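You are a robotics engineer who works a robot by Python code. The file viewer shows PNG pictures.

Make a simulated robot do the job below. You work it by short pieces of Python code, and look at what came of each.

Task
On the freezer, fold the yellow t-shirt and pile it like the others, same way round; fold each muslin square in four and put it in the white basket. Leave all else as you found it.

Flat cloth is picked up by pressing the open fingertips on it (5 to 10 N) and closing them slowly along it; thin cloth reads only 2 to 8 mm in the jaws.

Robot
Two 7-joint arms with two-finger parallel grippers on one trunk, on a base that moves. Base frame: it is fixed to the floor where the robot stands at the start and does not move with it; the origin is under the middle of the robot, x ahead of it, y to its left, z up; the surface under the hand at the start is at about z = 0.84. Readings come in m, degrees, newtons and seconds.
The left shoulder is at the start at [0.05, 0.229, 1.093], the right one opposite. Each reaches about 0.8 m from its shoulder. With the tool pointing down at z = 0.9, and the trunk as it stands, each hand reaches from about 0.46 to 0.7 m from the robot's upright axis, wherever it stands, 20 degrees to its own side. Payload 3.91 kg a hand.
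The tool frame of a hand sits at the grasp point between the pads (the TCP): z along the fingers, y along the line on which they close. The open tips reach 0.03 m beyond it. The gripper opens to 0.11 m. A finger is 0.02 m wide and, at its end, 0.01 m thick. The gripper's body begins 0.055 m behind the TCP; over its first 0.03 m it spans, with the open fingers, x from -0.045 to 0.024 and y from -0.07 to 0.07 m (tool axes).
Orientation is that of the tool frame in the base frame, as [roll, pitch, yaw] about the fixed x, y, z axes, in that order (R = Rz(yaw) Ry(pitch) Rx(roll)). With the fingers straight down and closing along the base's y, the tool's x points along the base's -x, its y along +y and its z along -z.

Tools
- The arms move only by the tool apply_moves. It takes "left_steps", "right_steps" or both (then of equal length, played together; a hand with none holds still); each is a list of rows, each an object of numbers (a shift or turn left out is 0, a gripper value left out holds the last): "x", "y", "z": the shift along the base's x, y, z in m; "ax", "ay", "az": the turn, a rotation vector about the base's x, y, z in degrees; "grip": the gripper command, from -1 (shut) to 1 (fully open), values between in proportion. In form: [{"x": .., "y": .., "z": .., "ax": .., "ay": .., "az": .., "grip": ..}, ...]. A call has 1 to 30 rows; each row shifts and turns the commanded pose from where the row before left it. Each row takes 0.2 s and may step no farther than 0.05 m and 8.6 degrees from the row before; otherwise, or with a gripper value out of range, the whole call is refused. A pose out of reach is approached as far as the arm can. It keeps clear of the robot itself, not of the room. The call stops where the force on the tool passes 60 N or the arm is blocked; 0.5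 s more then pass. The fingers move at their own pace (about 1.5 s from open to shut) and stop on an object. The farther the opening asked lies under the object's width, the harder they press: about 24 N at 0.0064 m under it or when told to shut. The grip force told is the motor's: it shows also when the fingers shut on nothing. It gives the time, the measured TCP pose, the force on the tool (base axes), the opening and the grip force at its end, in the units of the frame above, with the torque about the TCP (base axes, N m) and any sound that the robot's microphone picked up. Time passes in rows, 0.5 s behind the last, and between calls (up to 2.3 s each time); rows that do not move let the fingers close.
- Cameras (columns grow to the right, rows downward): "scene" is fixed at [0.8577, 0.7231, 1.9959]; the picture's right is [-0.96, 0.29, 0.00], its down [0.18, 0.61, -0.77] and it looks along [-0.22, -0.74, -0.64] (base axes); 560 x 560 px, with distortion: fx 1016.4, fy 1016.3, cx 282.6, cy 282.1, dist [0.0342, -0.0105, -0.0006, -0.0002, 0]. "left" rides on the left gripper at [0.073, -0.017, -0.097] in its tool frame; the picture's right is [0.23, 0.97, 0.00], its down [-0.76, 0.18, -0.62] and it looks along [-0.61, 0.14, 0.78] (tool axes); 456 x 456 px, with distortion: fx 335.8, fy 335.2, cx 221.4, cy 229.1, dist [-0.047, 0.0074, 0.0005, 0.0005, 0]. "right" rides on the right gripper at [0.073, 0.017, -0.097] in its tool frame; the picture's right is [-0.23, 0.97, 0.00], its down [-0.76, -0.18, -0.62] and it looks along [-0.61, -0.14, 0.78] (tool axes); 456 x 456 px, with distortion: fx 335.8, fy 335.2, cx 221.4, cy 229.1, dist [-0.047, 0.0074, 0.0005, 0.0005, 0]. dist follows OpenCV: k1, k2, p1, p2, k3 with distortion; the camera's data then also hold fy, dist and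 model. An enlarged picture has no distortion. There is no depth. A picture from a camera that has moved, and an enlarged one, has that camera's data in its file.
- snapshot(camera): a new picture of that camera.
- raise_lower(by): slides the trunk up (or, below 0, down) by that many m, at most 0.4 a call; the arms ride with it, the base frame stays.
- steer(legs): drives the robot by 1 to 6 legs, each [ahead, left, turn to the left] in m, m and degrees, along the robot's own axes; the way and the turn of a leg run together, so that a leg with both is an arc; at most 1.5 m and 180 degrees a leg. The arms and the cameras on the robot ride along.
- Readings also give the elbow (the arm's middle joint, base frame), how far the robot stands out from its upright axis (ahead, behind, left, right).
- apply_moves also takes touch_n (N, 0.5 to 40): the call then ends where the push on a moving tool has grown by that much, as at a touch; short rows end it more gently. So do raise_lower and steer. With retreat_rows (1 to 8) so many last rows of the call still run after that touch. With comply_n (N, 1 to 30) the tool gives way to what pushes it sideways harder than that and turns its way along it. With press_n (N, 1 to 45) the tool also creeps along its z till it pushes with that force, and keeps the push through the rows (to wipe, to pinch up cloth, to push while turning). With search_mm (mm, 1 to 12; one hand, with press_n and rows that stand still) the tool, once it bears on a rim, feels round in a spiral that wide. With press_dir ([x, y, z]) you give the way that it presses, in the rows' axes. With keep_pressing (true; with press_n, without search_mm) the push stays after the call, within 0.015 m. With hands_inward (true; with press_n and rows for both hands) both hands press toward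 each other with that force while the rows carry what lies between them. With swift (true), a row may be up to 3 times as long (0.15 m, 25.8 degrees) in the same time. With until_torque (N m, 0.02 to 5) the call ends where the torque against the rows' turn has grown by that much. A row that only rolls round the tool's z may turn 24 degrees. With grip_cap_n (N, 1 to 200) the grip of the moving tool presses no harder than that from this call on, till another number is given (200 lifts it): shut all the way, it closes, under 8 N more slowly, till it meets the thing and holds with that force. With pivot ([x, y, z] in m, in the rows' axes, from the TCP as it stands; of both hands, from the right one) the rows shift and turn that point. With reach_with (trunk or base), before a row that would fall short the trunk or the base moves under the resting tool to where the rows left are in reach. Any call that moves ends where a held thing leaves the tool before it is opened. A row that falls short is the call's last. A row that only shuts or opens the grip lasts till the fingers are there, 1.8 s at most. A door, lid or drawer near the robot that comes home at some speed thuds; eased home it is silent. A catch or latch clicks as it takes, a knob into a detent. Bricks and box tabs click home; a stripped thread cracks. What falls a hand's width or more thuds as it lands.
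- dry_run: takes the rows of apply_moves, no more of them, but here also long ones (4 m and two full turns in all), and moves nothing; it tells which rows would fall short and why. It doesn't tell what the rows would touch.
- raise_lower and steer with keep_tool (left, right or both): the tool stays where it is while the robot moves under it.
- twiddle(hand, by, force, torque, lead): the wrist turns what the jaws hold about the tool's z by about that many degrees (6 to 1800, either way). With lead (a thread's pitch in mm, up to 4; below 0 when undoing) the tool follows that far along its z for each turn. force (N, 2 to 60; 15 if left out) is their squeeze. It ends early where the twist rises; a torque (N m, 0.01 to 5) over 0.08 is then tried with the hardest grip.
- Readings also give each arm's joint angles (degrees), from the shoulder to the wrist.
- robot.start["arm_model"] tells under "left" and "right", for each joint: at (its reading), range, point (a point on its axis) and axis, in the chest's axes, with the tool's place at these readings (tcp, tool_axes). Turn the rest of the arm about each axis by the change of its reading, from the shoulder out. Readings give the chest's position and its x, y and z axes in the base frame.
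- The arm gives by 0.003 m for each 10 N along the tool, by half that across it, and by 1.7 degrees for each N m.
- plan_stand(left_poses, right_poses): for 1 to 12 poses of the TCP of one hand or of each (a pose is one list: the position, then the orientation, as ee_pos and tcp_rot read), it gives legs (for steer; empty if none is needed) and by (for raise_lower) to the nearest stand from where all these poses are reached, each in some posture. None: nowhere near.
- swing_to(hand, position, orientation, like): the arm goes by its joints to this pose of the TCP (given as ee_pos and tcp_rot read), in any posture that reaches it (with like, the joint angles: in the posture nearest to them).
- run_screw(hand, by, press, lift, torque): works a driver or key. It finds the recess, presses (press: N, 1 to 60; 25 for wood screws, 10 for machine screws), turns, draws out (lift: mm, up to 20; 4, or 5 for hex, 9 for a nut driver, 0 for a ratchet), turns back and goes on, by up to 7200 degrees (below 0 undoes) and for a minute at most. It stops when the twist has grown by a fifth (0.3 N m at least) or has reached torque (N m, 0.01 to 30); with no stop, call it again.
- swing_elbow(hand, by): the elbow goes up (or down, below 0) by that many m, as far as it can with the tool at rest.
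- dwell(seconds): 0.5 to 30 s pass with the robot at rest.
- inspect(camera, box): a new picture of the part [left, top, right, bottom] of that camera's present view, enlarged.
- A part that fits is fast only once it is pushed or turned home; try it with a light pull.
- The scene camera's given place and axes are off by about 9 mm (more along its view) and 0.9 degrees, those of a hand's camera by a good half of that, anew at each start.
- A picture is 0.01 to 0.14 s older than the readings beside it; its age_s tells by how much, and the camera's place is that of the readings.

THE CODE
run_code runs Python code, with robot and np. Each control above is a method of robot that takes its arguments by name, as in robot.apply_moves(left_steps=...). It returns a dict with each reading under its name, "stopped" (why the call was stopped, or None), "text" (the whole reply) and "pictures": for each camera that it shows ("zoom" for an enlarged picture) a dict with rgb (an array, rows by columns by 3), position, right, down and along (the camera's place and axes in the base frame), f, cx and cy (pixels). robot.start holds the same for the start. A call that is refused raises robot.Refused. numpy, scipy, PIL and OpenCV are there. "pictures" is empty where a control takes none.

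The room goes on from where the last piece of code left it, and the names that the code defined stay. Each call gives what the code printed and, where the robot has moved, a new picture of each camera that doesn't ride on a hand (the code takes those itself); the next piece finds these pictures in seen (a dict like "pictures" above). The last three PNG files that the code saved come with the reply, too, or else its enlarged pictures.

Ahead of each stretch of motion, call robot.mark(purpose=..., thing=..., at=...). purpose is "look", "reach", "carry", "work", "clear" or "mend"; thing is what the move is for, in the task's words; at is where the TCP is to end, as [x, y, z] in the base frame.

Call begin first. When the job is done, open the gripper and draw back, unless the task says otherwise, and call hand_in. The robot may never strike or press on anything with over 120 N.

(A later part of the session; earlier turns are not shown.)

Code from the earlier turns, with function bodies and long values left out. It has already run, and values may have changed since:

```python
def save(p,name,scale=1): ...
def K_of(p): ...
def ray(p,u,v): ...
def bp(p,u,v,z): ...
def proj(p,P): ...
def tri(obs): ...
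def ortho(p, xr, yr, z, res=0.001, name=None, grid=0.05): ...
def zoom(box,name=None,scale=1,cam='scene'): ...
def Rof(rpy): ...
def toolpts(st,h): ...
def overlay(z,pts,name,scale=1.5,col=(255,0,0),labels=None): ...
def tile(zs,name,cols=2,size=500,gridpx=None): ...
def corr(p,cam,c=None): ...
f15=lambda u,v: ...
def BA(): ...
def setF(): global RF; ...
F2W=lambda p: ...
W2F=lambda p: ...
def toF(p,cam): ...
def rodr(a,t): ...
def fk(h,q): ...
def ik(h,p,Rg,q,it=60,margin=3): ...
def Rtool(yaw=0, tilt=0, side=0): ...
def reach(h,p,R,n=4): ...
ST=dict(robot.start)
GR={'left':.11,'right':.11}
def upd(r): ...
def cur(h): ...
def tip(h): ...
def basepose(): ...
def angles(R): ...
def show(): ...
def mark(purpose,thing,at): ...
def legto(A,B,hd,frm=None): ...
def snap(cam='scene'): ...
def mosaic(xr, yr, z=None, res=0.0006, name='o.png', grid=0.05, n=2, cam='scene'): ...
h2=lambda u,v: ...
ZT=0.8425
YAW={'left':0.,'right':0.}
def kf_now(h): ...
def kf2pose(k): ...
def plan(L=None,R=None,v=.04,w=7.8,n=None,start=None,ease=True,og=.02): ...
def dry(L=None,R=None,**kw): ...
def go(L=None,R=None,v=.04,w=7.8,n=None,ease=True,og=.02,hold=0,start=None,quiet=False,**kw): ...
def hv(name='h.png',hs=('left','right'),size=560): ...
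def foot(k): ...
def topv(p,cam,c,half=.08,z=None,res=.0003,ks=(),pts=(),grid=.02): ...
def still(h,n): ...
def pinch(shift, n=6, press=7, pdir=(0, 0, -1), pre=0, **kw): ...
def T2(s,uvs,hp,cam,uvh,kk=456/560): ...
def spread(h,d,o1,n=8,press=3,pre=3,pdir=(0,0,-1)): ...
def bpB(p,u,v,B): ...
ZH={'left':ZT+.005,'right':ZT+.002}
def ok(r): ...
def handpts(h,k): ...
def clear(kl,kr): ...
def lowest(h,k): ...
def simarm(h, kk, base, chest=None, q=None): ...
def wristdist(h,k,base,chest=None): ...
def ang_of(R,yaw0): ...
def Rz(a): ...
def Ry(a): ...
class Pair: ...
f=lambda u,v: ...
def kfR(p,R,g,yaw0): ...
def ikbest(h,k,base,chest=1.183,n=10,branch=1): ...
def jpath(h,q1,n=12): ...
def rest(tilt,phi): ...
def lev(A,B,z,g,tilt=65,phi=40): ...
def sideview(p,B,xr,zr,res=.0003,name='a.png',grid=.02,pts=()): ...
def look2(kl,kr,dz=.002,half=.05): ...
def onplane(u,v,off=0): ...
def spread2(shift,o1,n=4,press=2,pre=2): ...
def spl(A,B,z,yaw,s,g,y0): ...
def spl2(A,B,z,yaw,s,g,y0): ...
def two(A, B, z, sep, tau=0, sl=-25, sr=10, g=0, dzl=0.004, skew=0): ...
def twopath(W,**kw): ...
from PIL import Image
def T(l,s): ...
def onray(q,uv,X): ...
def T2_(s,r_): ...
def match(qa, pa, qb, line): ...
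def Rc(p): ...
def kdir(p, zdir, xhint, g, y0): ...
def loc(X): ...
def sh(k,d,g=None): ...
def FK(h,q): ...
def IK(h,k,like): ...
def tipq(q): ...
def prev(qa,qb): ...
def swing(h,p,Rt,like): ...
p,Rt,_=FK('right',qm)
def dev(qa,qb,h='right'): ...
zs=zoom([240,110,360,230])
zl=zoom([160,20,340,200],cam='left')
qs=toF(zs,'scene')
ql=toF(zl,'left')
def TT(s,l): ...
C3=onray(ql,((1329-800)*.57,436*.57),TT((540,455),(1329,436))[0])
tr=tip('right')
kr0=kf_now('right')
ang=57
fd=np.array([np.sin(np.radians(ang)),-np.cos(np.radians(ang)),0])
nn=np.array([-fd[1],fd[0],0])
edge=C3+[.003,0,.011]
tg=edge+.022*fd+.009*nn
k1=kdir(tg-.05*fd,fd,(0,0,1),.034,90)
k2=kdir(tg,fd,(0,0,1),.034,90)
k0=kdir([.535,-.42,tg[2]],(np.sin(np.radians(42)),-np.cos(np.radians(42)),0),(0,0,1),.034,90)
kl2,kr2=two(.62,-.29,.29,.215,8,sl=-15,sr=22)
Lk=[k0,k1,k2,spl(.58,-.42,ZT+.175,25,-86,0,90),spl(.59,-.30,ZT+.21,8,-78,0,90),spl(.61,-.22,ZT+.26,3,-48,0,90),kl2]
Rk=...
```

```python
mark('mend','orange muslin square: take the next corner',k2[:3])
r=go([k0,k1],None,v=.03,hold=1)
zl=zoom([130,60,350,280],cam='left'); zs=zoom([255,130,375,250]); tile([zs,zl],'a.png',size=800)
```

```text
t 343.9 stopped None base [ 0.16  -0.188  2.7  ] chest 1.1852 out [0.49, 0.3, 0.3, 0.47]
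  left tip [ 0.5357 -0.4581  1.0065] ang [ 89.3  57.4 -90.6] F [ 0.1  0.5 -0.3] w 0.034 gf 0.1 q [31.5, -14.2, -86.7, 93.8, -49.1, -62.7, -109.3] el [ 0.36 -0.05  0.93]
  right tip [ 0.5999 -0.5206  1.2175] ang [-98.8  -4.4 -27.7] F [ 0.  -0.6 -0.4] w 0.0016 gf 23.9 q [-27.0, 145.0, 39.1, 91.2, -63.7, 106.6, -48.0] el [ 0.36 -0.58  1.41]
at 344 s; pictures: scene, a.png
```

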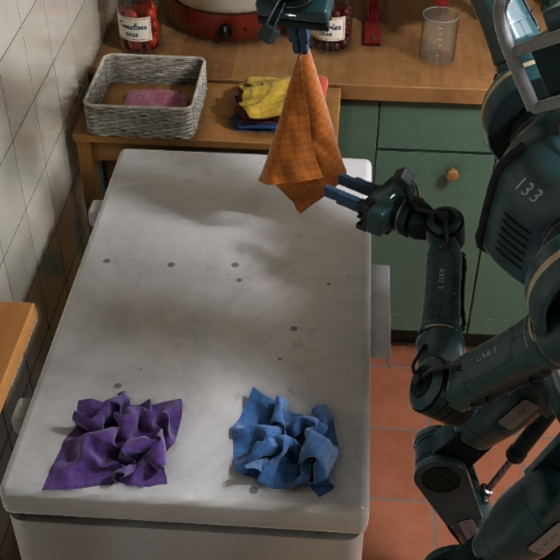

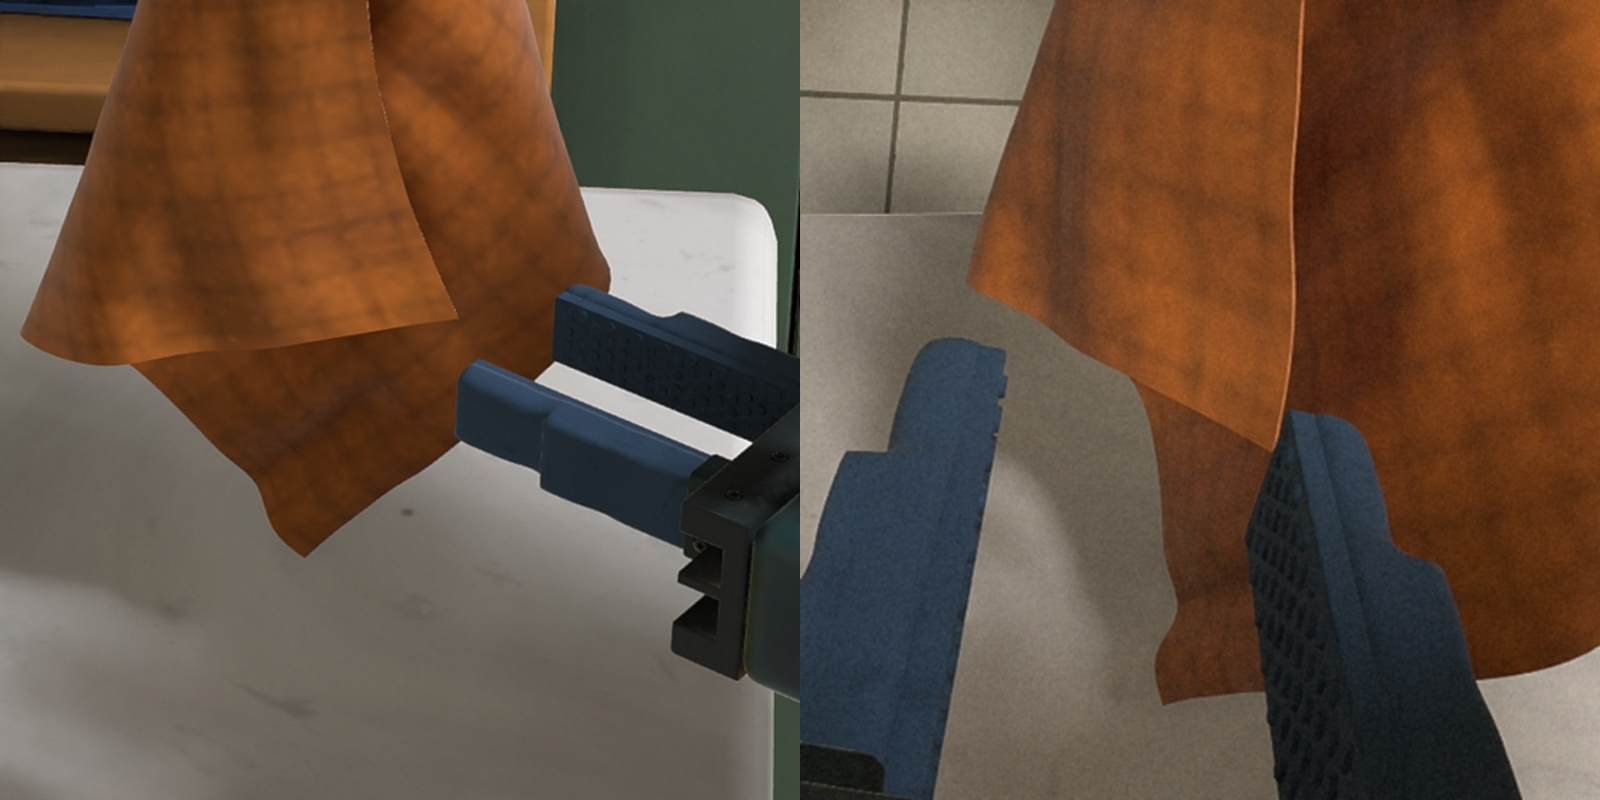

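```python
qs=toF(zs,'scene'); ql=toF(zl,'left')
X,e=TT((457,318),(1274,451)); p_,R_=kf2pose(kf_now('left')); t_=tip('left')
c=onray(ql,((1274-800)*.57,451*.57),X); print(X,e,loc(X),loc(c))
# scene offset from the left fingertip seen in both pictures
Xf,e=TT((482,362),(1003,348)); print('finger corner',loc(Xf),e, loc(onray(qs,(482*.7,362*.7),Xf)))
Xf,e=TT((572,286),(1292,410)); print('finger corner2',loc(Xf),e)
print('plan',loc(k2[:3]))
```

```text
[ 0.55433045 -0.50181011  0.98407392] [0.0035193858618067326, 0.003519385861806292] [-0.0225  0.0268  0.0391] [-0.0196  0.0285  0.0403]
finger corner [ 0.0049 -0.0197  0.0011] [0.0032917949417385927, 0.003291794941738408] [ 0.0022 -0.021  -0.0002]
finger corner2 [ 0.0083  0.0164 -0.0025] [0.0016931161095718652, 0.001693116109571475]
plan [-0.0007  0.0002  0.05  ]
at 344 s; pictures: none, as the robot has not moved
```

```python
ang=53
fd=np.array([np.sin(np.radians(ang)),-np.cos(np.radians(ang)),0])
tg=t_+R_@np.array([-.0095,.019,.0635])
k2=kdir(tg,fd,(0,0,1),.036,90); k15=kdir(tg-.035*fd,fd,(0,0,1),.036,90)
r=dry([k15,k2],None); assert ok(r)
mark('mend','orange muslin square: take the next corner',k2[:3])
r=go([k15,k2],None,v=.02,hold=1)
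zl=zoom([130,60,350,280],cam='left'); zs=zoom([255,130,375,250]); tile([zs,zl],'a.png',size=800)
```

```text
N 2 every row is in reach
t 345.8 stopped None base [ 0.16  -0.188  2.7  ] chest 1.1852 out [0.49, 0.3, 0.3, 0.47]
  left tip [ 0.5789 -0.5082  0.9964] ang [ 90.3  53.  -89.8] F [ 0.1  0.7 -0.7] w 0.034 gf 0.1 q [36.6, -20.5, -83.5, 77.9, -46.5, -51.0, -103.4] el [ 0.38 -0.08  0.96]
  right tip [ 0.6001 -0.5205  1.2175] ang [-98.8  -4.4 -27.7] F [-0.  -0.5 -0.4] w 0.0016 gf 23.8 q [-27.0, 145.0, 39.1, 91.2, -63.7, 106.6, -48.0] el [ 0.36 -0.58  1.41]
at 346 s; pictures: scene, a.png
```

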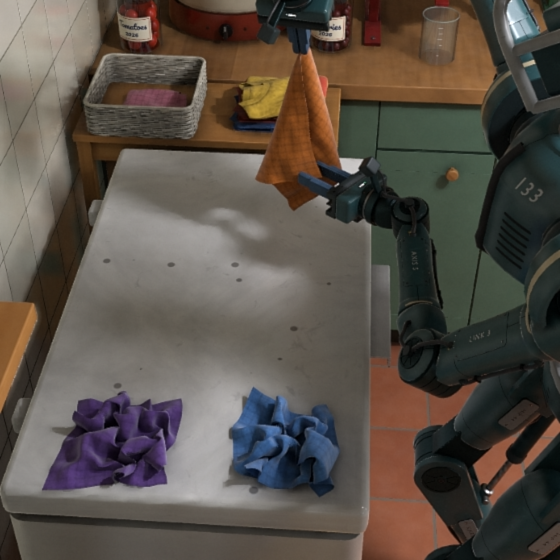

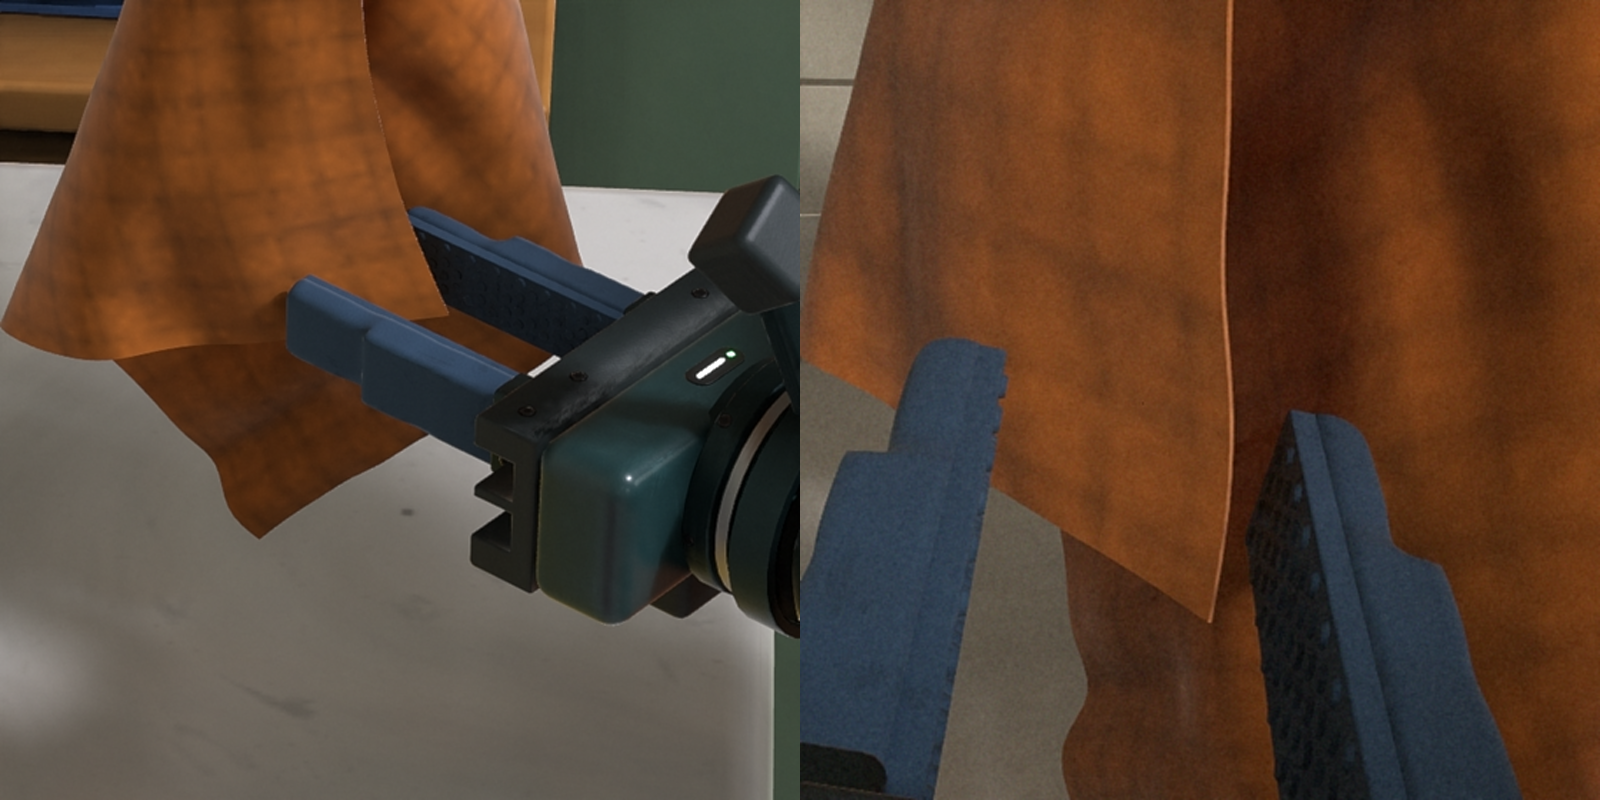

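```python
r=upd(robot.apply_moves(left_steps=[dict(grip=-1)]*2,grip_cap_n=20)); GR['left']=0.; show()
zl=zoom([130,60,350,280],cam='left'); zs=zoom([255,130,375,250]); tile([zs,zl],'a.png',size=800)
```

```text
t 348.8 stopped None base [ 0.16  -0.188  2.7  ] chest 1.1852 out [0.49, 0.3, 0.3, 0.47]
  left tip [ 0.5785 -0.508   0.9964] ang [ 90.3  52.9 -89.8] F [ 0.   0.5 -0.6] w 0.0018 gf 23.5 q [36.6, -20.4, -83.6, 78.1, -46.4, -51.0, -103.5] el [ 0.38 -0.08  0.96]
  right tip [ 0.6    -0.5205  1.2176] ang [-98.8  -4.4 -27.7] F [-0.1 -0.5 -0.4] w 0.0016 gf 23.9 q [-27.0, 145.0, 39.1, 91.2, -63.7, 106.6, -48.0] el [ 0.36 -0.58  1.41]
at 349 s; pictures: scene, a.png
```

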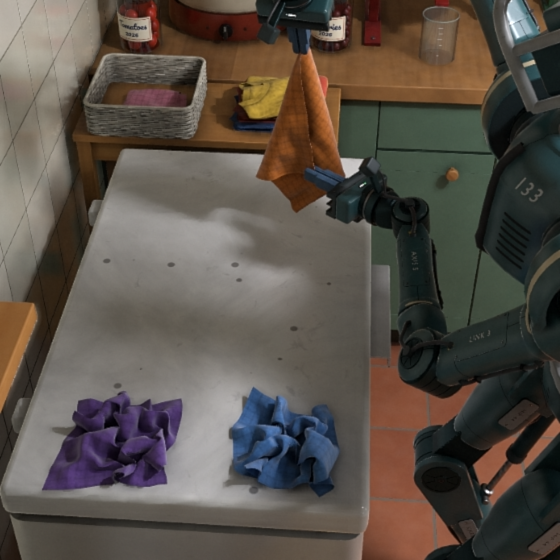

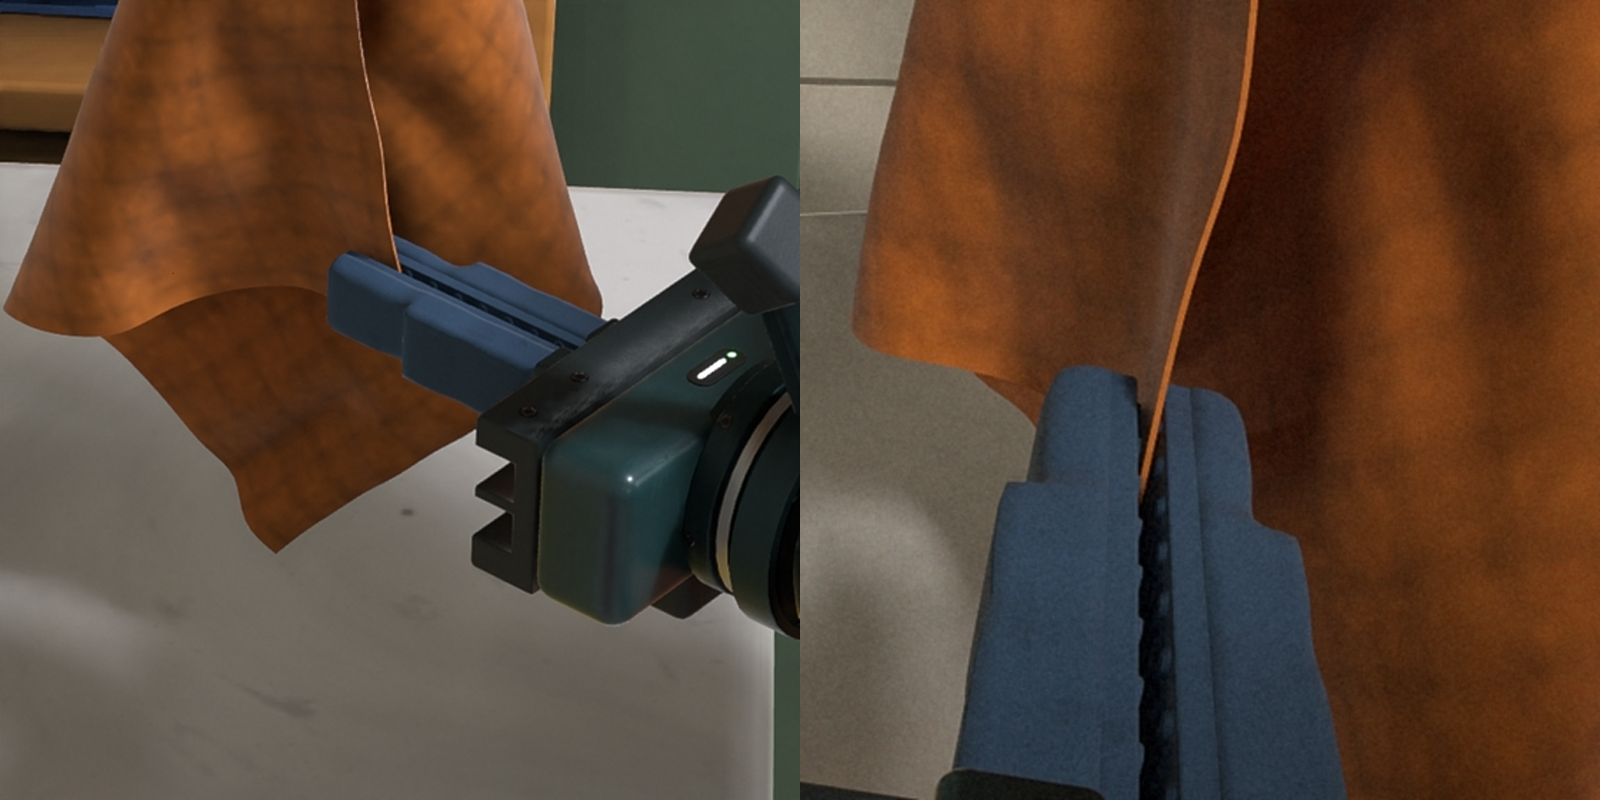

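```python
kl2,kr2=two(.62,-.28,.285,.218,6,sl=-20,sr=27)
Lk=[spl(.58,-.43,ZT+.172,25,-86,0,90),spl(.59,-.30,ZT+.21,8,-78,0,90),spl(.61,-.215,ZT+.26,3,-48,0,90),kl2]
Rk=[kfR([.60,-.505,ZT+.365],Rz(-8)@Rtool(-90,0,-20),0,-90),kfR([.61,-.46,ZT+.335],Rz(-4)@Rtool(-90,0,-3),0,-90),kfR([.615,-.415,ZT+.31],Rtool(-90,4,14),0,-90),kr2]
out,ks=plan(Lk,Rk); print(np.round(np.linalg.norm(ks['left'][:,:3]-ks['right'][:,:3],axis=1),3))
assert ok(dry(Lk,Rk))
mark('mend','orange muslin square: stretch it by two corners',kl2[:3])
r=go(Lk,Rk,hold=2)
pl,pr=hv(); z=zoom([170,170,400,400],'z.png')
```

```text
[0.223 0.221 0.218 0.213 0.209 0.206 0.203 0.203 0.204 0.204 0.204 0.204
 0.205 0.208 0.211 0.214 0.217 0.218]
N 17 every row is in reach
t 354.2 stopped None base [ 0.16  -0.188  2.7  ] chest 1.1848 out [0.51, 0.3, 0.34, 0.56]
  left tip [ 0.6203 -0.1712  1.1377] ang [ 88.    5.4 -20. ] F [-0.   0.1  0. ] w 0.0018 gf 23.6 q [146.2, 10.4, -137.8, 92.6, -17.7, 52.6, -54.8] el [0.38 0.09 1.43]
  right tip [ 0.6198 -0.3895  1.1344] ang [-87.3   5.1  27.3] F [ 0.  -0.4 -0.4] w 0.0016 gf 23.9 q [-39.2, 122.2, 51.1, 103.0, -46.2, 70.1, -55.4] el [ 0.36 -0.66  1.31]
at 355 s; pictures: scene, h.png, z.png
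```

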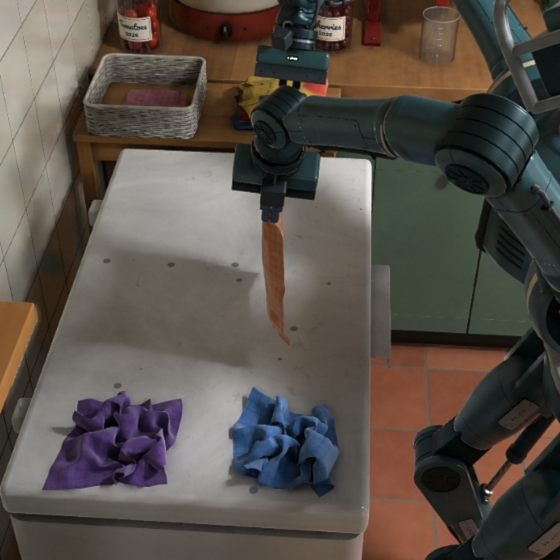

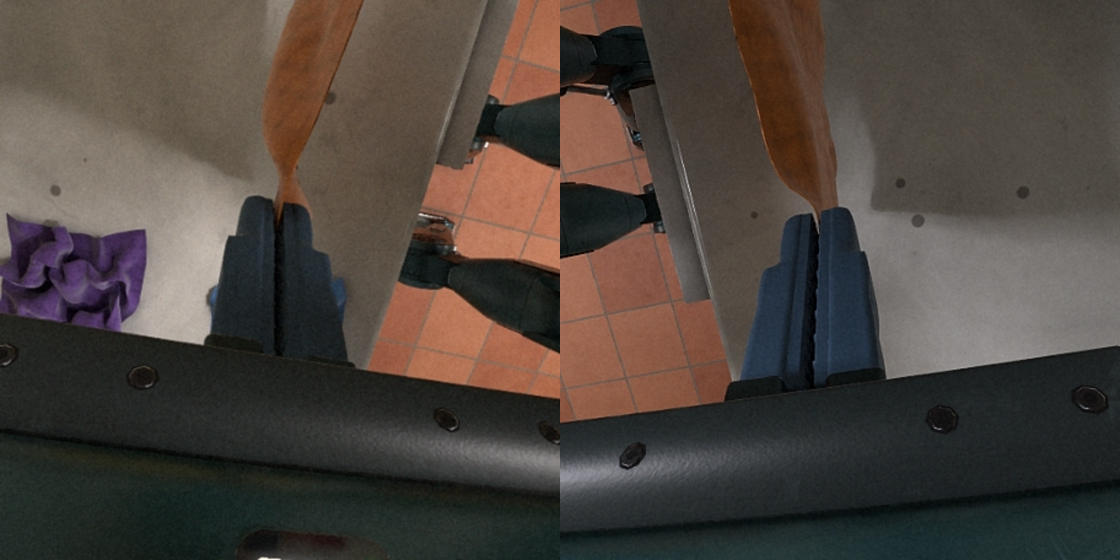

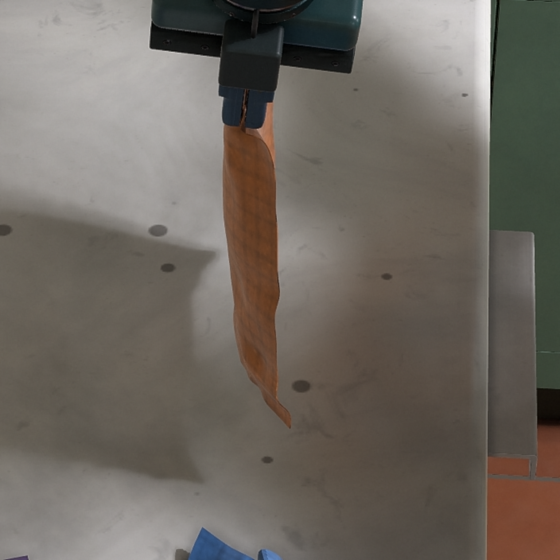

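```python
q=toF(snap('scene'),'scene'); print([np.round(bpB(q,289.5,346.2,B)-[0,0,ZT],3) for B in(-.145,-.155,-.17)])
SP=dict(sl=-20,sr=27)
W1=[(.53,-.275,.27,.221,1),(.455,-.275,.262,.221,-6),(.435,-.275,.243,.221,-9),(.44,-.275,.217,.221,-8)]
L1,R1=twopath(W1,**SP)
W2=[(.48,-.275,.203,.221,-3),(.53,-.275,.185,.221,3),(.61,-.275,.148,.221,10),(.695,-.275,.11,.221,14)]
L2,R2=twopath(W2,**SP)
assert ok(dry(L1+L2,R1+R2))
mark('work','orange muslin square: lay it out flat',L1[-1][:3])
r=go(L1,R1,v=.03,hold=1)
pl,pr=hv()
```

```text
[array([ 0.592, -0.145,  0.067]), array([ 0.592, -0.155,  0.057]), array([ 0.593, -0.17 ,  0.043])]
N 14 every row is in reach
t 357.7 stopped None base [ 0.16  -0.188  2.7  ] chest 1.1851 out [0.36, 0.3, 0.41, 0.6]
  left tip [ 0.4403 -0.1649  1.0699] ang [ 92.5  -7.4 -20.2] F [-0.2  0.  -0.5] w 0.0018 gf 23.7 q [144.5, 23.9, -126.2, 126.4, -31.0, 44.1, -28.5] el [0.37 0.16 1.41]
  right tip [ 0.4402 -0.3848  1.0666] ang [-93.6  -7.1  27. ] F [-0.1  0.1  0. ] w 0.0016 gf 24.0 q [-27.7, 99.9, 42.5, 136.1, -51.8, 75.9, -35.2] el [ 0.28 -0.72  1.24]
at 358 s; pictures: scene, h.png
```

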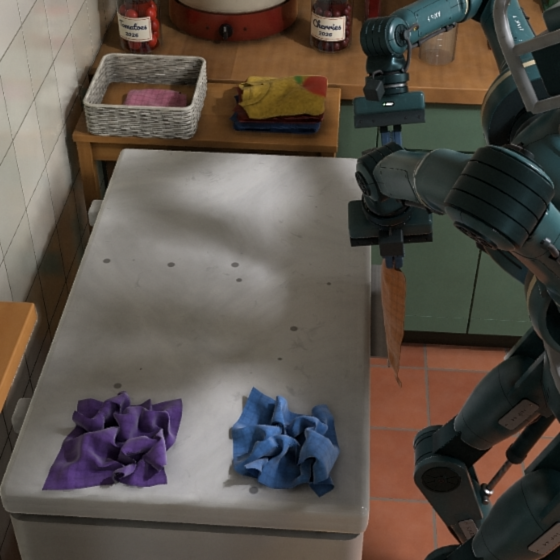

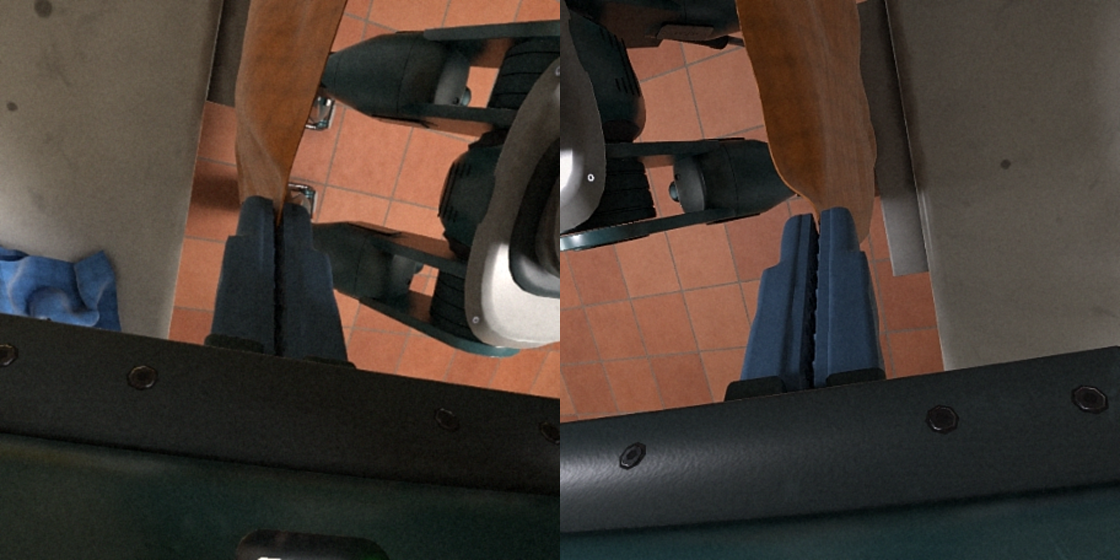

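```python
assert ok(dry(L2,R2))
mark('work','orange muslin square: lay it out flat',L2[-1][:3])
r=go(L2,R2,v=.025,hold=1)
pl,pr=hv()
q,im=mosaic((.44,.84),(-.5,-.05),res=.0005)
```

```text
N 8 every row is in reach
t 361.5 stopped None base [ 0.16  -0.188  2.7  ] chest 1.1855 out [0.58, 0.3, 0.36, 0.53]
  left tip [ 0.6946 -0.1637  0.9617] ang [ 85.3  12.8 -20.5] F [-0.1  0.4 -0.3] w 0.0018 gf 24.2 q [115.2, 14.8, -130.4, 88.9, -59.3, 36.2, -38.8] el [0.48 0.12 1.3 ]
  right tip [ 0.695  -0.3859  0.9591] ang [-83.7  12.2  28. ] F [-0.2 -0.2 -0.4] w 0.0016 gf 24.3 q [-59.5, 130.5, 39.7, 97.2, -49.3, 37.9, -70.9] el [ 0.42 -0.63  1.28]
at 362 s; pictures: scene, h.png, o.png
```

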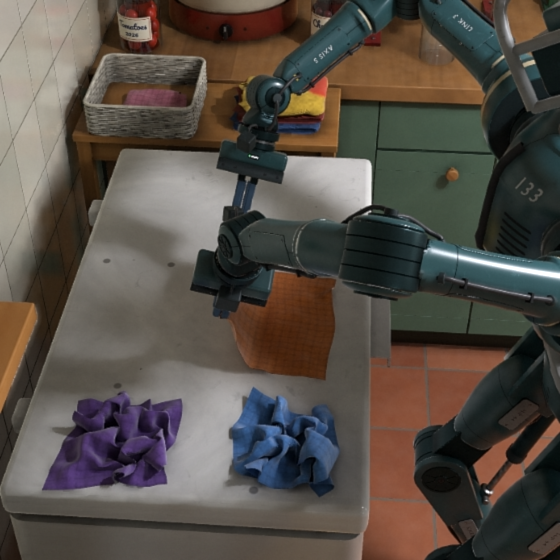

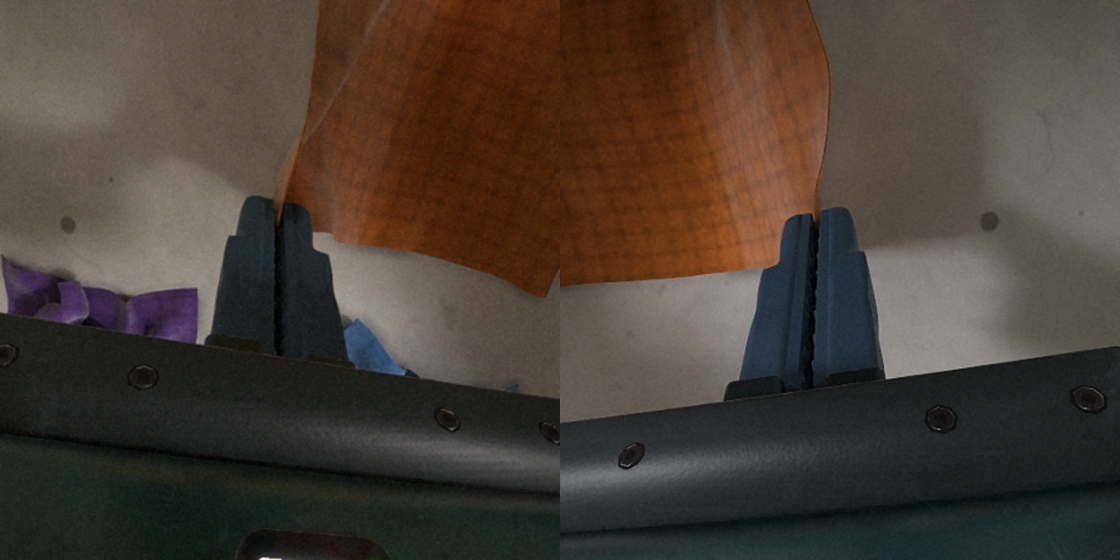

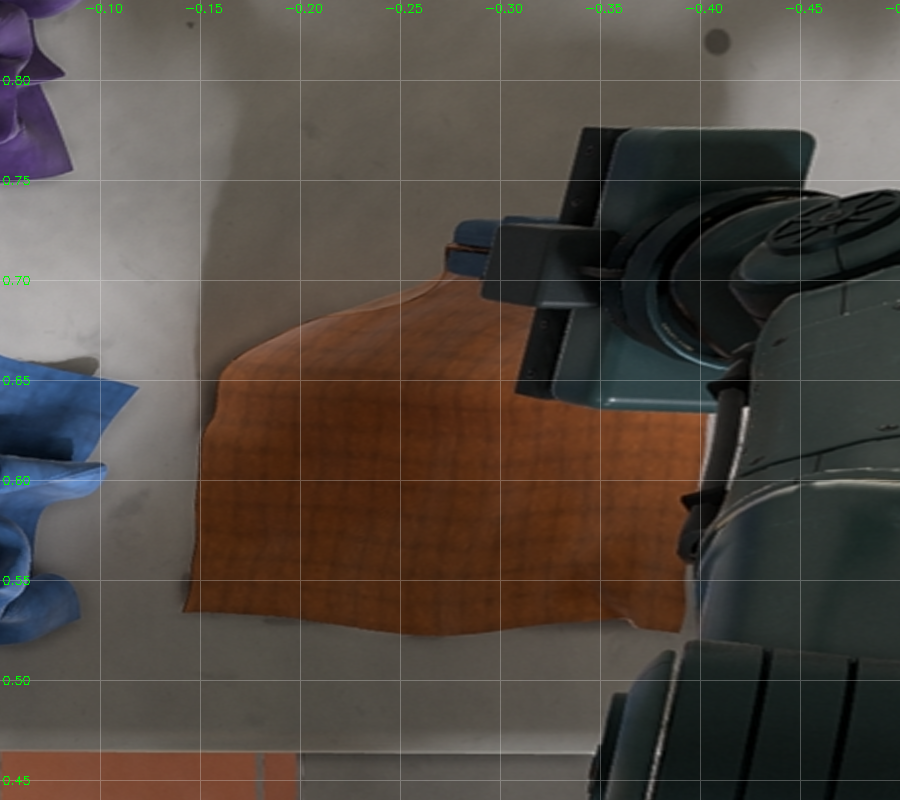

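```python
W3=[(.655,-.273,.097,.221,15),(.61,-.270,.075,.221,16),(.572,-.268,.045,.221,17)]
L3,R3=twopath(W3,skew=.008,**SP)
kl,kr=two(.54,-.267,.008,.221,17,skew=.012,**SP)
assert ok(dry(L3+[kl],R3+[kr]))
mark('work','orange muslin square: first fold',kl[:3])
r=go(L3,R3,v=.02,hold=1)
pl,pr=look2(kl,kr,half=.07)
```

```text
N 6 every row is in reach
t 364.2 stopped None base [ 0.16  -0.188  2.7  ] chest 1.1839 out [0.45, 0.3, 0.41, 0.48]
  left tip [ 0.5764 -0.158   0.8981] ang [ 84.   16.  -20.8] F [-0.   0.4 -0.4] w 0.0018 gf 24.0 q [106.6, 24.8, -125.8, 117.9, -112.7, 38.4, 8.5] el [0.48 0.17 1.26]
  right tip [ 0.568  -0.3782  0.8947] ang [-81.9  15.3  27.9] F [ 0.1 -0.5 -0.3] w 0.0016 gf 24.3 q [-45.2, 143.2, 4.0, 126.3, -80.6, -3.3, -37.2] el [ 0.42 -0.59  1.35]
at 364 s; pictures: scene, h.png, a.png
```

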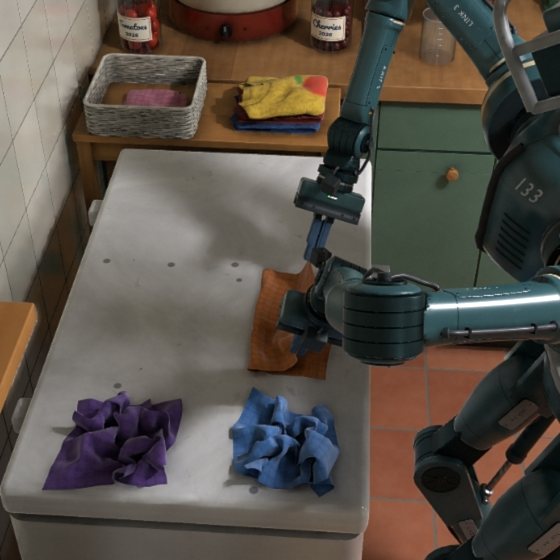

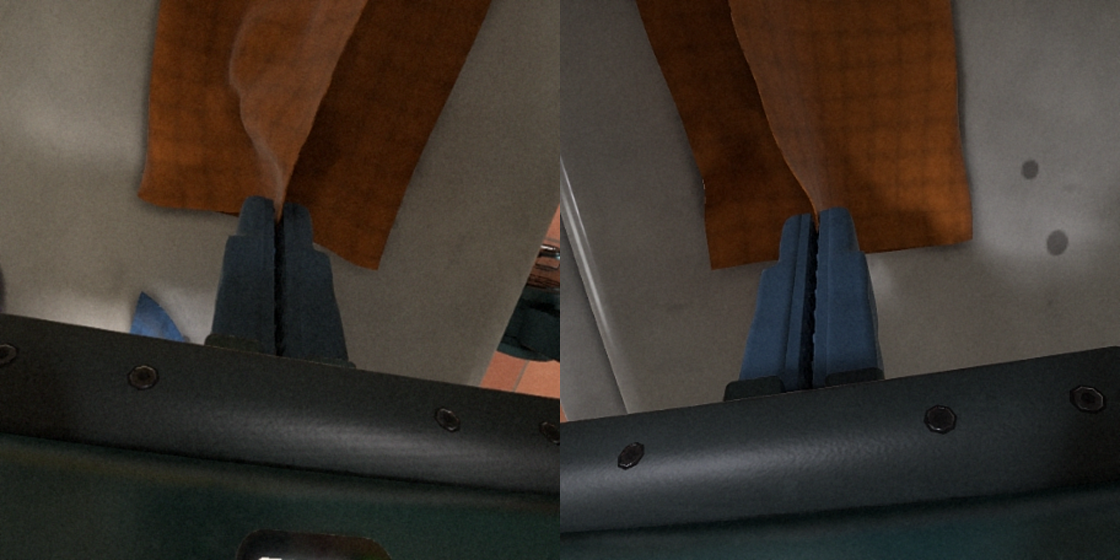

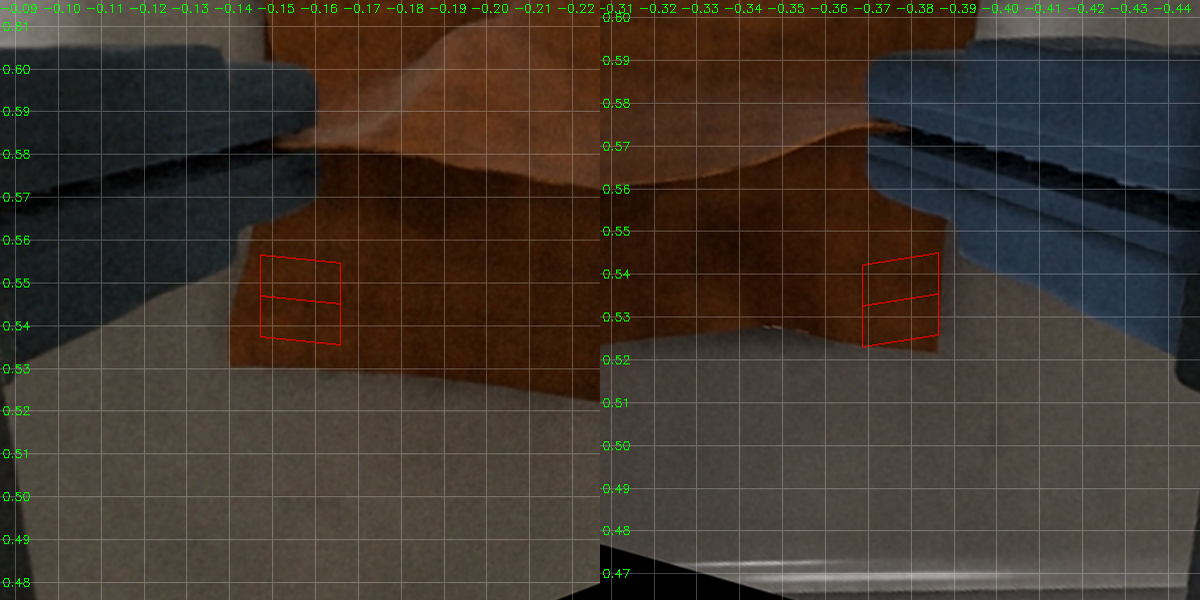

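```python
L4,R4=twopath([(.551,-.2655,.026,.222,17),(.5365,-.2645,.008,.222,16)],skew=.011,**SP)
Lo,Ro=twopath([(.5305,-.2645,.010,.222,14)],skew=.011,g=.02,**SP)
assert ok(dry(L4+Lo,R4+Ro))
mark('work','orange muslin square: first fold',L4[-1][:3])
r=go(L4,R4,v=.012,hold=1)
pl,pr=look2(L4[-1],R4[-1],half=.09)
```

```text
N 4 every row is in reach
t 365.7 stopped None base [ 0.16  -0.188  2.7  ] chest 1.1838 out [0.42, 0.3, 0.42, 0.47]
  left tip [ 0.542  -0.1527  0.8599] ang [ 84.4  15.2 -20.8] F [0.4 0.1 0.1] w 0.0018 gf 23.9 q [100.0, 26.0, -127.0, 121.9, -125.6, 40.8, 17.4] el [0.48 0.18 1.22]
  right tip [ 0.5318 -0.3752  0.8586] ang [-82.7  14.3  27.9] F [ 0.2 -0.2  0.9] w 0.0016 gf 23.9 q [-51.9, 146.3, 1.1, 129.7, -50.3, -13.3, -68.9] el [ 0.45 -0.58  1.33]
at 366 s; pictures: scene, h.png, a.png
```

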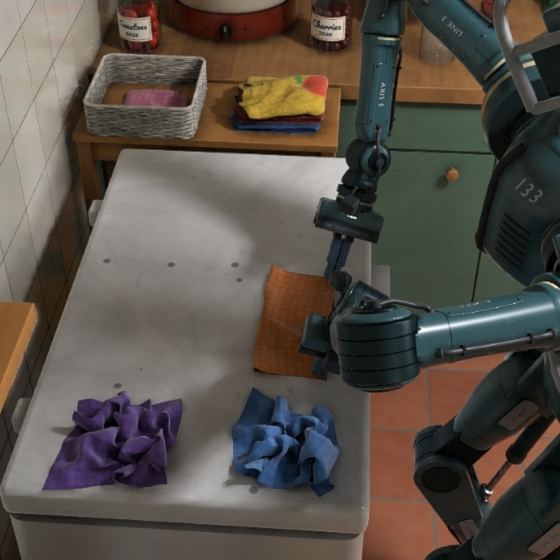

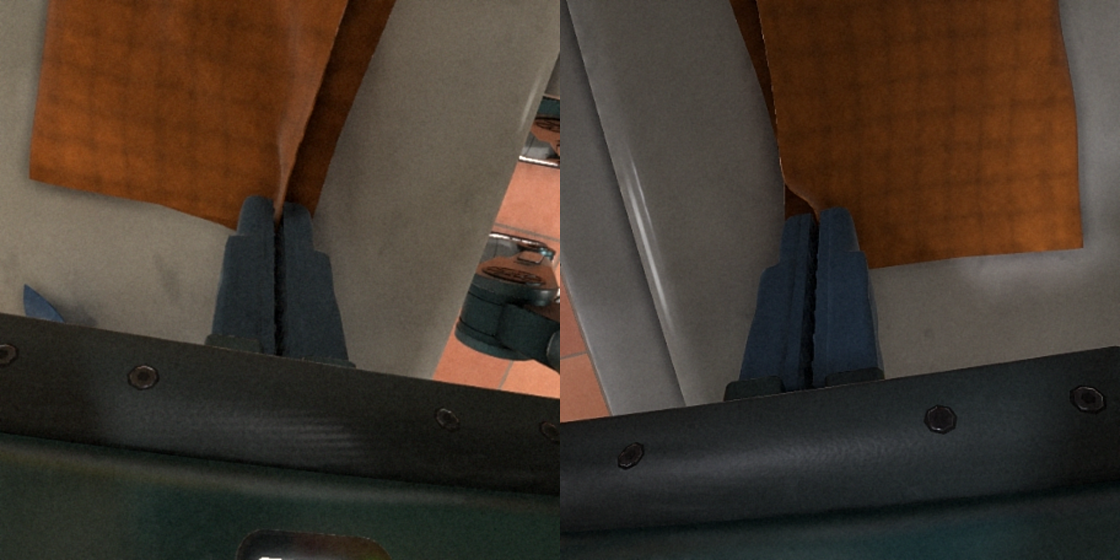

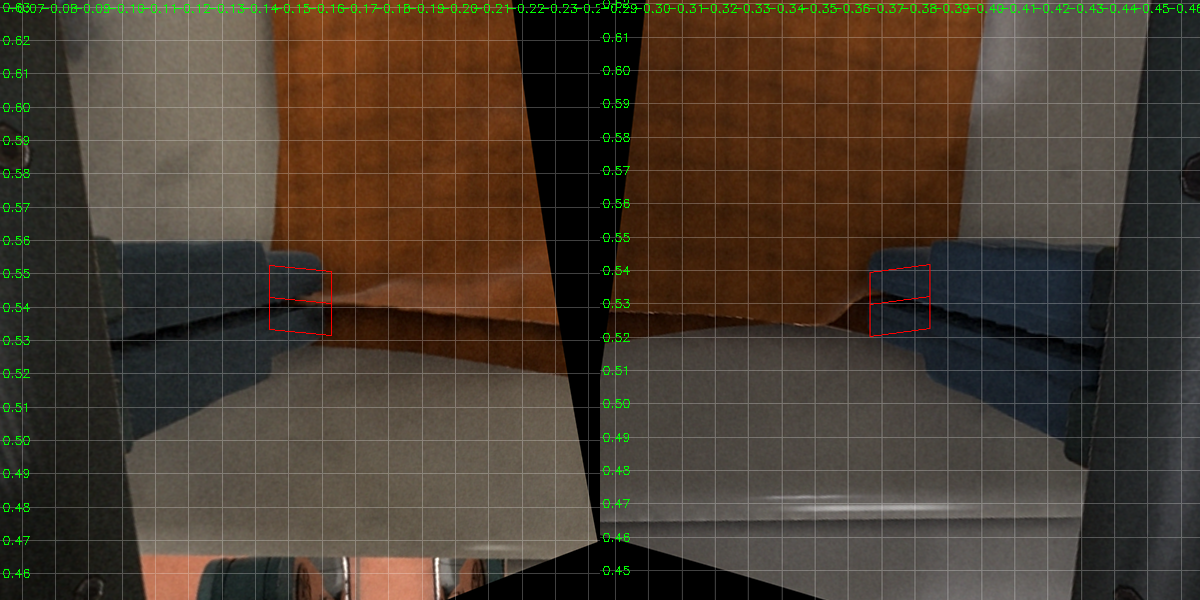

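```python
Lo,Ro=twopath([(.529,-.2645,.011,.222,14)],skew=.011,g=.02,**SP)
mark('clear','orange muslin square',Lo[-1][:3])
r=go(Lo,Ro,v=.01,og=.007,hold=2,grip_cap_n=200,quiet=True)
La,Ra=twopath([(.521,-.2645,.04,.228,12)],skew=.011,g=.022,**SP)
Lb=[La[0],np.array([.48,-.06,ZT+.12,88,4,-18,.03]),np.array([.44,.03,ZT+.15,90,-4,-15,.03])]
Rb=[Ra[0],np.array([.515,-.41,ZT+.09,-88,6,18,.036]),np.array([.51,-.44,ZT+.14,-95,0,8,.04])]
assert ok(dry(Lb,Rb))
mark('clear','orange muslin square',Rb[-1][:3])
r=go(Lb,Rb,hold=1)
q,im=mosaic((.44,.74),(-.46,-.10),res=.0004,z=ZT+.004,grid=.02)
q0=np.array(ST['right_joint angles'])
for k in ([.58,-.27,ZT+.12,-183,0,0,.04],[.57,-.33,ZT+.14,-183,0,0,.04],[.52,-.42,ZT+.14,-150,0,0,.04],[.51,-.44,ZT+.14,-95,0,8,.04]):
    q1=IK('right',k,[75,40,-78,110,-100,96,-30-(k[3]+90)*1.1]); print(k,np.round(q1),dev(q0,q1))
```

```text
N 8 every row is in reach
t 369.2 stopped None base [ 0.16  -0.188  2.7  ] chest 1.1853 out [0.4, 0.3, 0.58, 0.49]
  left tip [0.4402 0.0292 0.9926] ang [ 90.   -3.7 -15. ] F [-0.3  0.6  0.1] w 0.0302 gf 0.1 q [126.3, 71.3, -124.8, 137.7, -71.2, 71.2, -33.4] el [0.29 0.33 1.24]
  right tip [ 0.5101 -0.4403  0.9817] ang [-94.9  -0.4   8.3] F [ 0.1 -0.3 -0.5] w 0.0385 gf 0.1 q [-20.9, 141.8, 3.9, 129.9, -49.0, 39.7, -51.3] el [ 0.34 -0.6   1.41]
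[0.58, -0.27, 0.9625, -183, 0, 0, 0.04] [ 78.  33. -77. 109. -97. 100.  80.] (np.float64(0.08191891964793355), np.float64(0.03929239951989871))
[0.57, -0.33, 0.9825, -183, 0, 0, 0.04] [ 79.  44. -74. 116. -93. 101.  76.] (np.float64(0.08061422652941064), np.float64(0.035353890111859076))
[0.52, -0.42, 0.9825, -150, 0, 0, 0.04] [ 77.  65. -72. 129. -90.  98.  36.] (np.float64(0.08562215058557279), np.float64(0.018076957340169564))
[0.51, -0.44, 0.9825, -95, 0, 8, 0.04] [ 76.  76. -71. 130. -85.  89. -28.] (np.float64(0.0903708094914581), np.float64(0.00805235279902261))
at 369 s; pictures: scene, o.png
```

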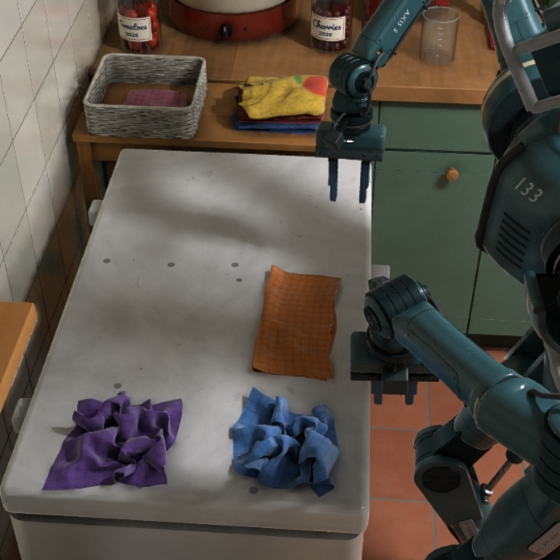

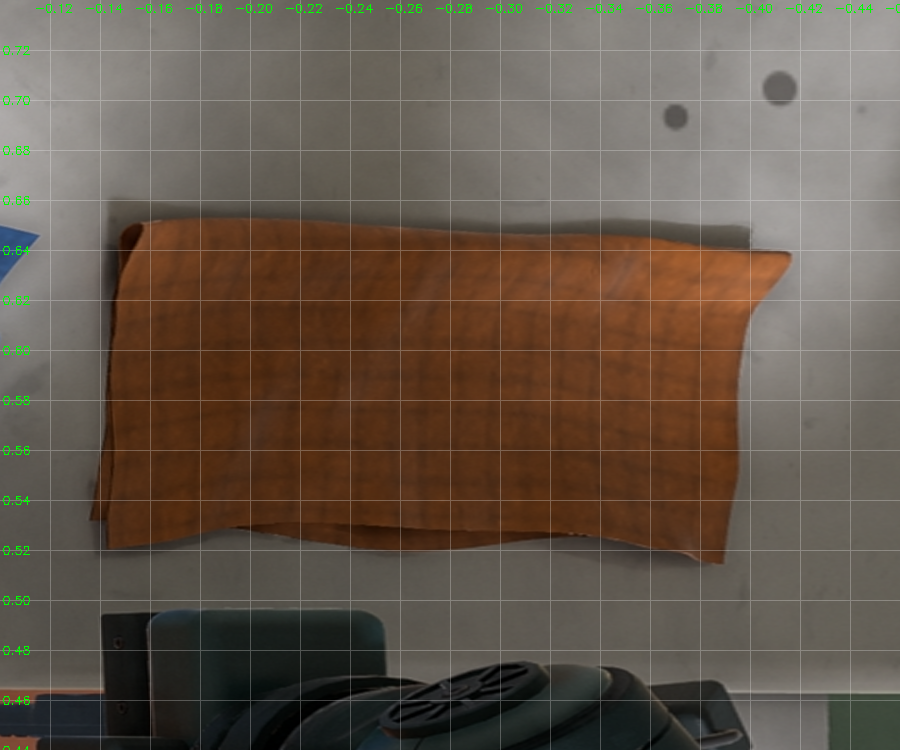

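```python
k=np.array([.62,-.27,ZT+.12,-182,0,0,.04]); q1=IK('right',k,[75,35,-78,105,-100,96,76]); print(np.round(q1),dev(q0,q1))
mark('reach','orange muslin square: middle of the strip',k[:3])
p,Rt=kf2pose(k); r=swing('right',p,Rt,q1); YAW['right']=-182.; show()
pr=snap('right')
im=topv(pr,'right',(.585,-.268),half=.15,z=ZH['right']+.004,res=.0004,grid=.02); Image.fromarray(im).save('a.png')
```

```text
[ 79.  30. -77. 100. -98.  99.  73.] (np.float64(0.09689071727782804), np.float64(0.046257151060509316))
Traceback (most recent call last):
  File "code172", line 3, in <module>
    p,Rt=kf2pose(k); r=swing('right',p,Rt,q1); YAW['right']=-182.; show()
                       ~~~~~^^^^^^^^^^^^^^^^^
  File "code148", line 3, in swing
    r=upd(robot.swing_to(hand=h,position=[float(x) for x in F2W(p)],orientation=[float(x) for x in Rot.from_matrix(Rw_).as_euler('xyz',degrees=True)],like=[float(x) for x in like]))
          ~~~~~~~~~~~~~~^^^^^^^^^^^^^^^^^^^^^^^^^^^^^^^^^^^^^^^^^^^^^^^^^^^^^^^^^^^^^^^^^^^^^^^^^^^^^^^^^^^^^^^^^^^^^^^^^^^^^^^^^^^^^^^^^^^^^^^^^^^^^^^^^^^^^^^^^^^^^^^^^^^^^^^^^^^^
Refused: it found no way there; nothing moved
at 369 s; pictures: scene
```

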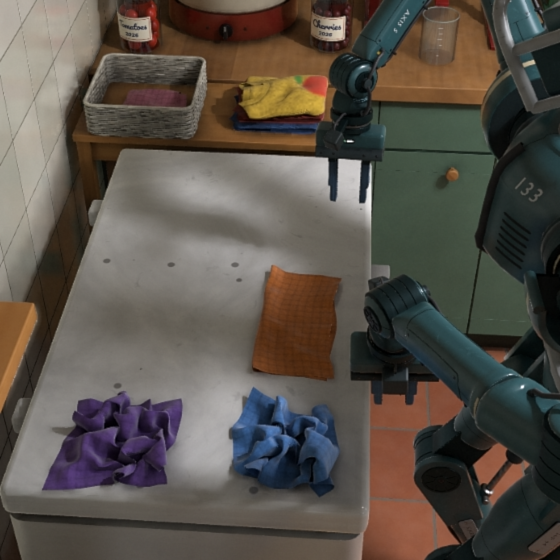

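```python
for k in ([.58,-.30,ZT+.15,-182,0,0,.04],[.56,-.35,ZT+.15,-170,0,0,.04],[.52,-.42,ZT+.15,-150,0,0,.04],[.51,-.44,ZT+.15,-110,0,8,.04]):
    k=np.array(k); q1=IK('right',k,[78,45,-76,115,-97,96,-30-(k[3]+90)*1.1]); print(np.round(q1),dev(q0,q1))
    p,Rt=kf2pose(k)
    try:
        mark('reach','orange muslin square: middle of the strip',k[:3])
        r=swing('right',p,Rt,q1); YAW['right']=k[3]; break
    except robot.Refused as ex: print(ex)
show()
```

```text
[ 82.  38. -75. 111. -92. 101.  77.] (np.float64(0.08062650841627585), np.float64(0.03374124006101786))
t 373.2 stopped None base [ 0.16  -0.188  2.7  ] chest 1.1844 out [0.51, 0.3, 0.58, 0.47]
  left tip [0.4402 0.0293 0.9927] ang [ 90.   -3.7 -14.9] F [0.  0.5 0. ] w 0.0302 gf 0.0 q [126.4, 71.2, -124.7, 137.6, -71.1, 71.3, -33.3] el [0.29 0.33 1.24]
  right tip [ 0.5802 -0.3005  0.9918] ang [177.9  -0.   -0.2] F [-0.2 -0.2 -0.3] w 0.0385 gf 0.1 q [83.2, 37.9, -76.8, 111.2, -91.8, 100.5, 77.3] el [ 0.49 -0.58  1.16]
at 373 s; pictures: scene
```

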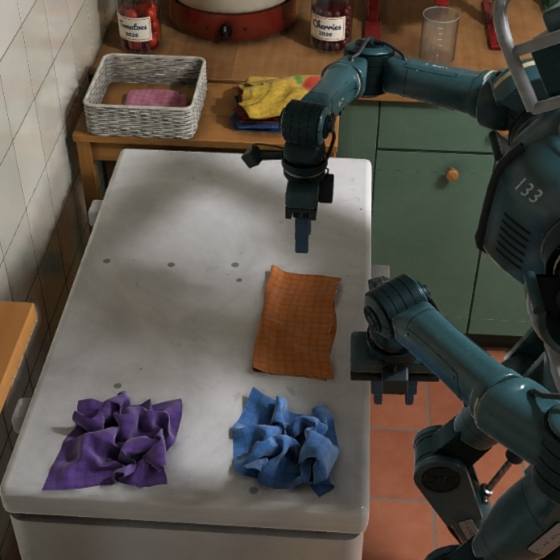

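```python
pr=snap('right')
im=topv(pr,'right',(.585,-.268),half=.15,z=ZH['right']+.004,res=.0004,grid=.02); Image.fromarray(im).save('a.png')
```

```text
at 373 s; pictures: a.png
```

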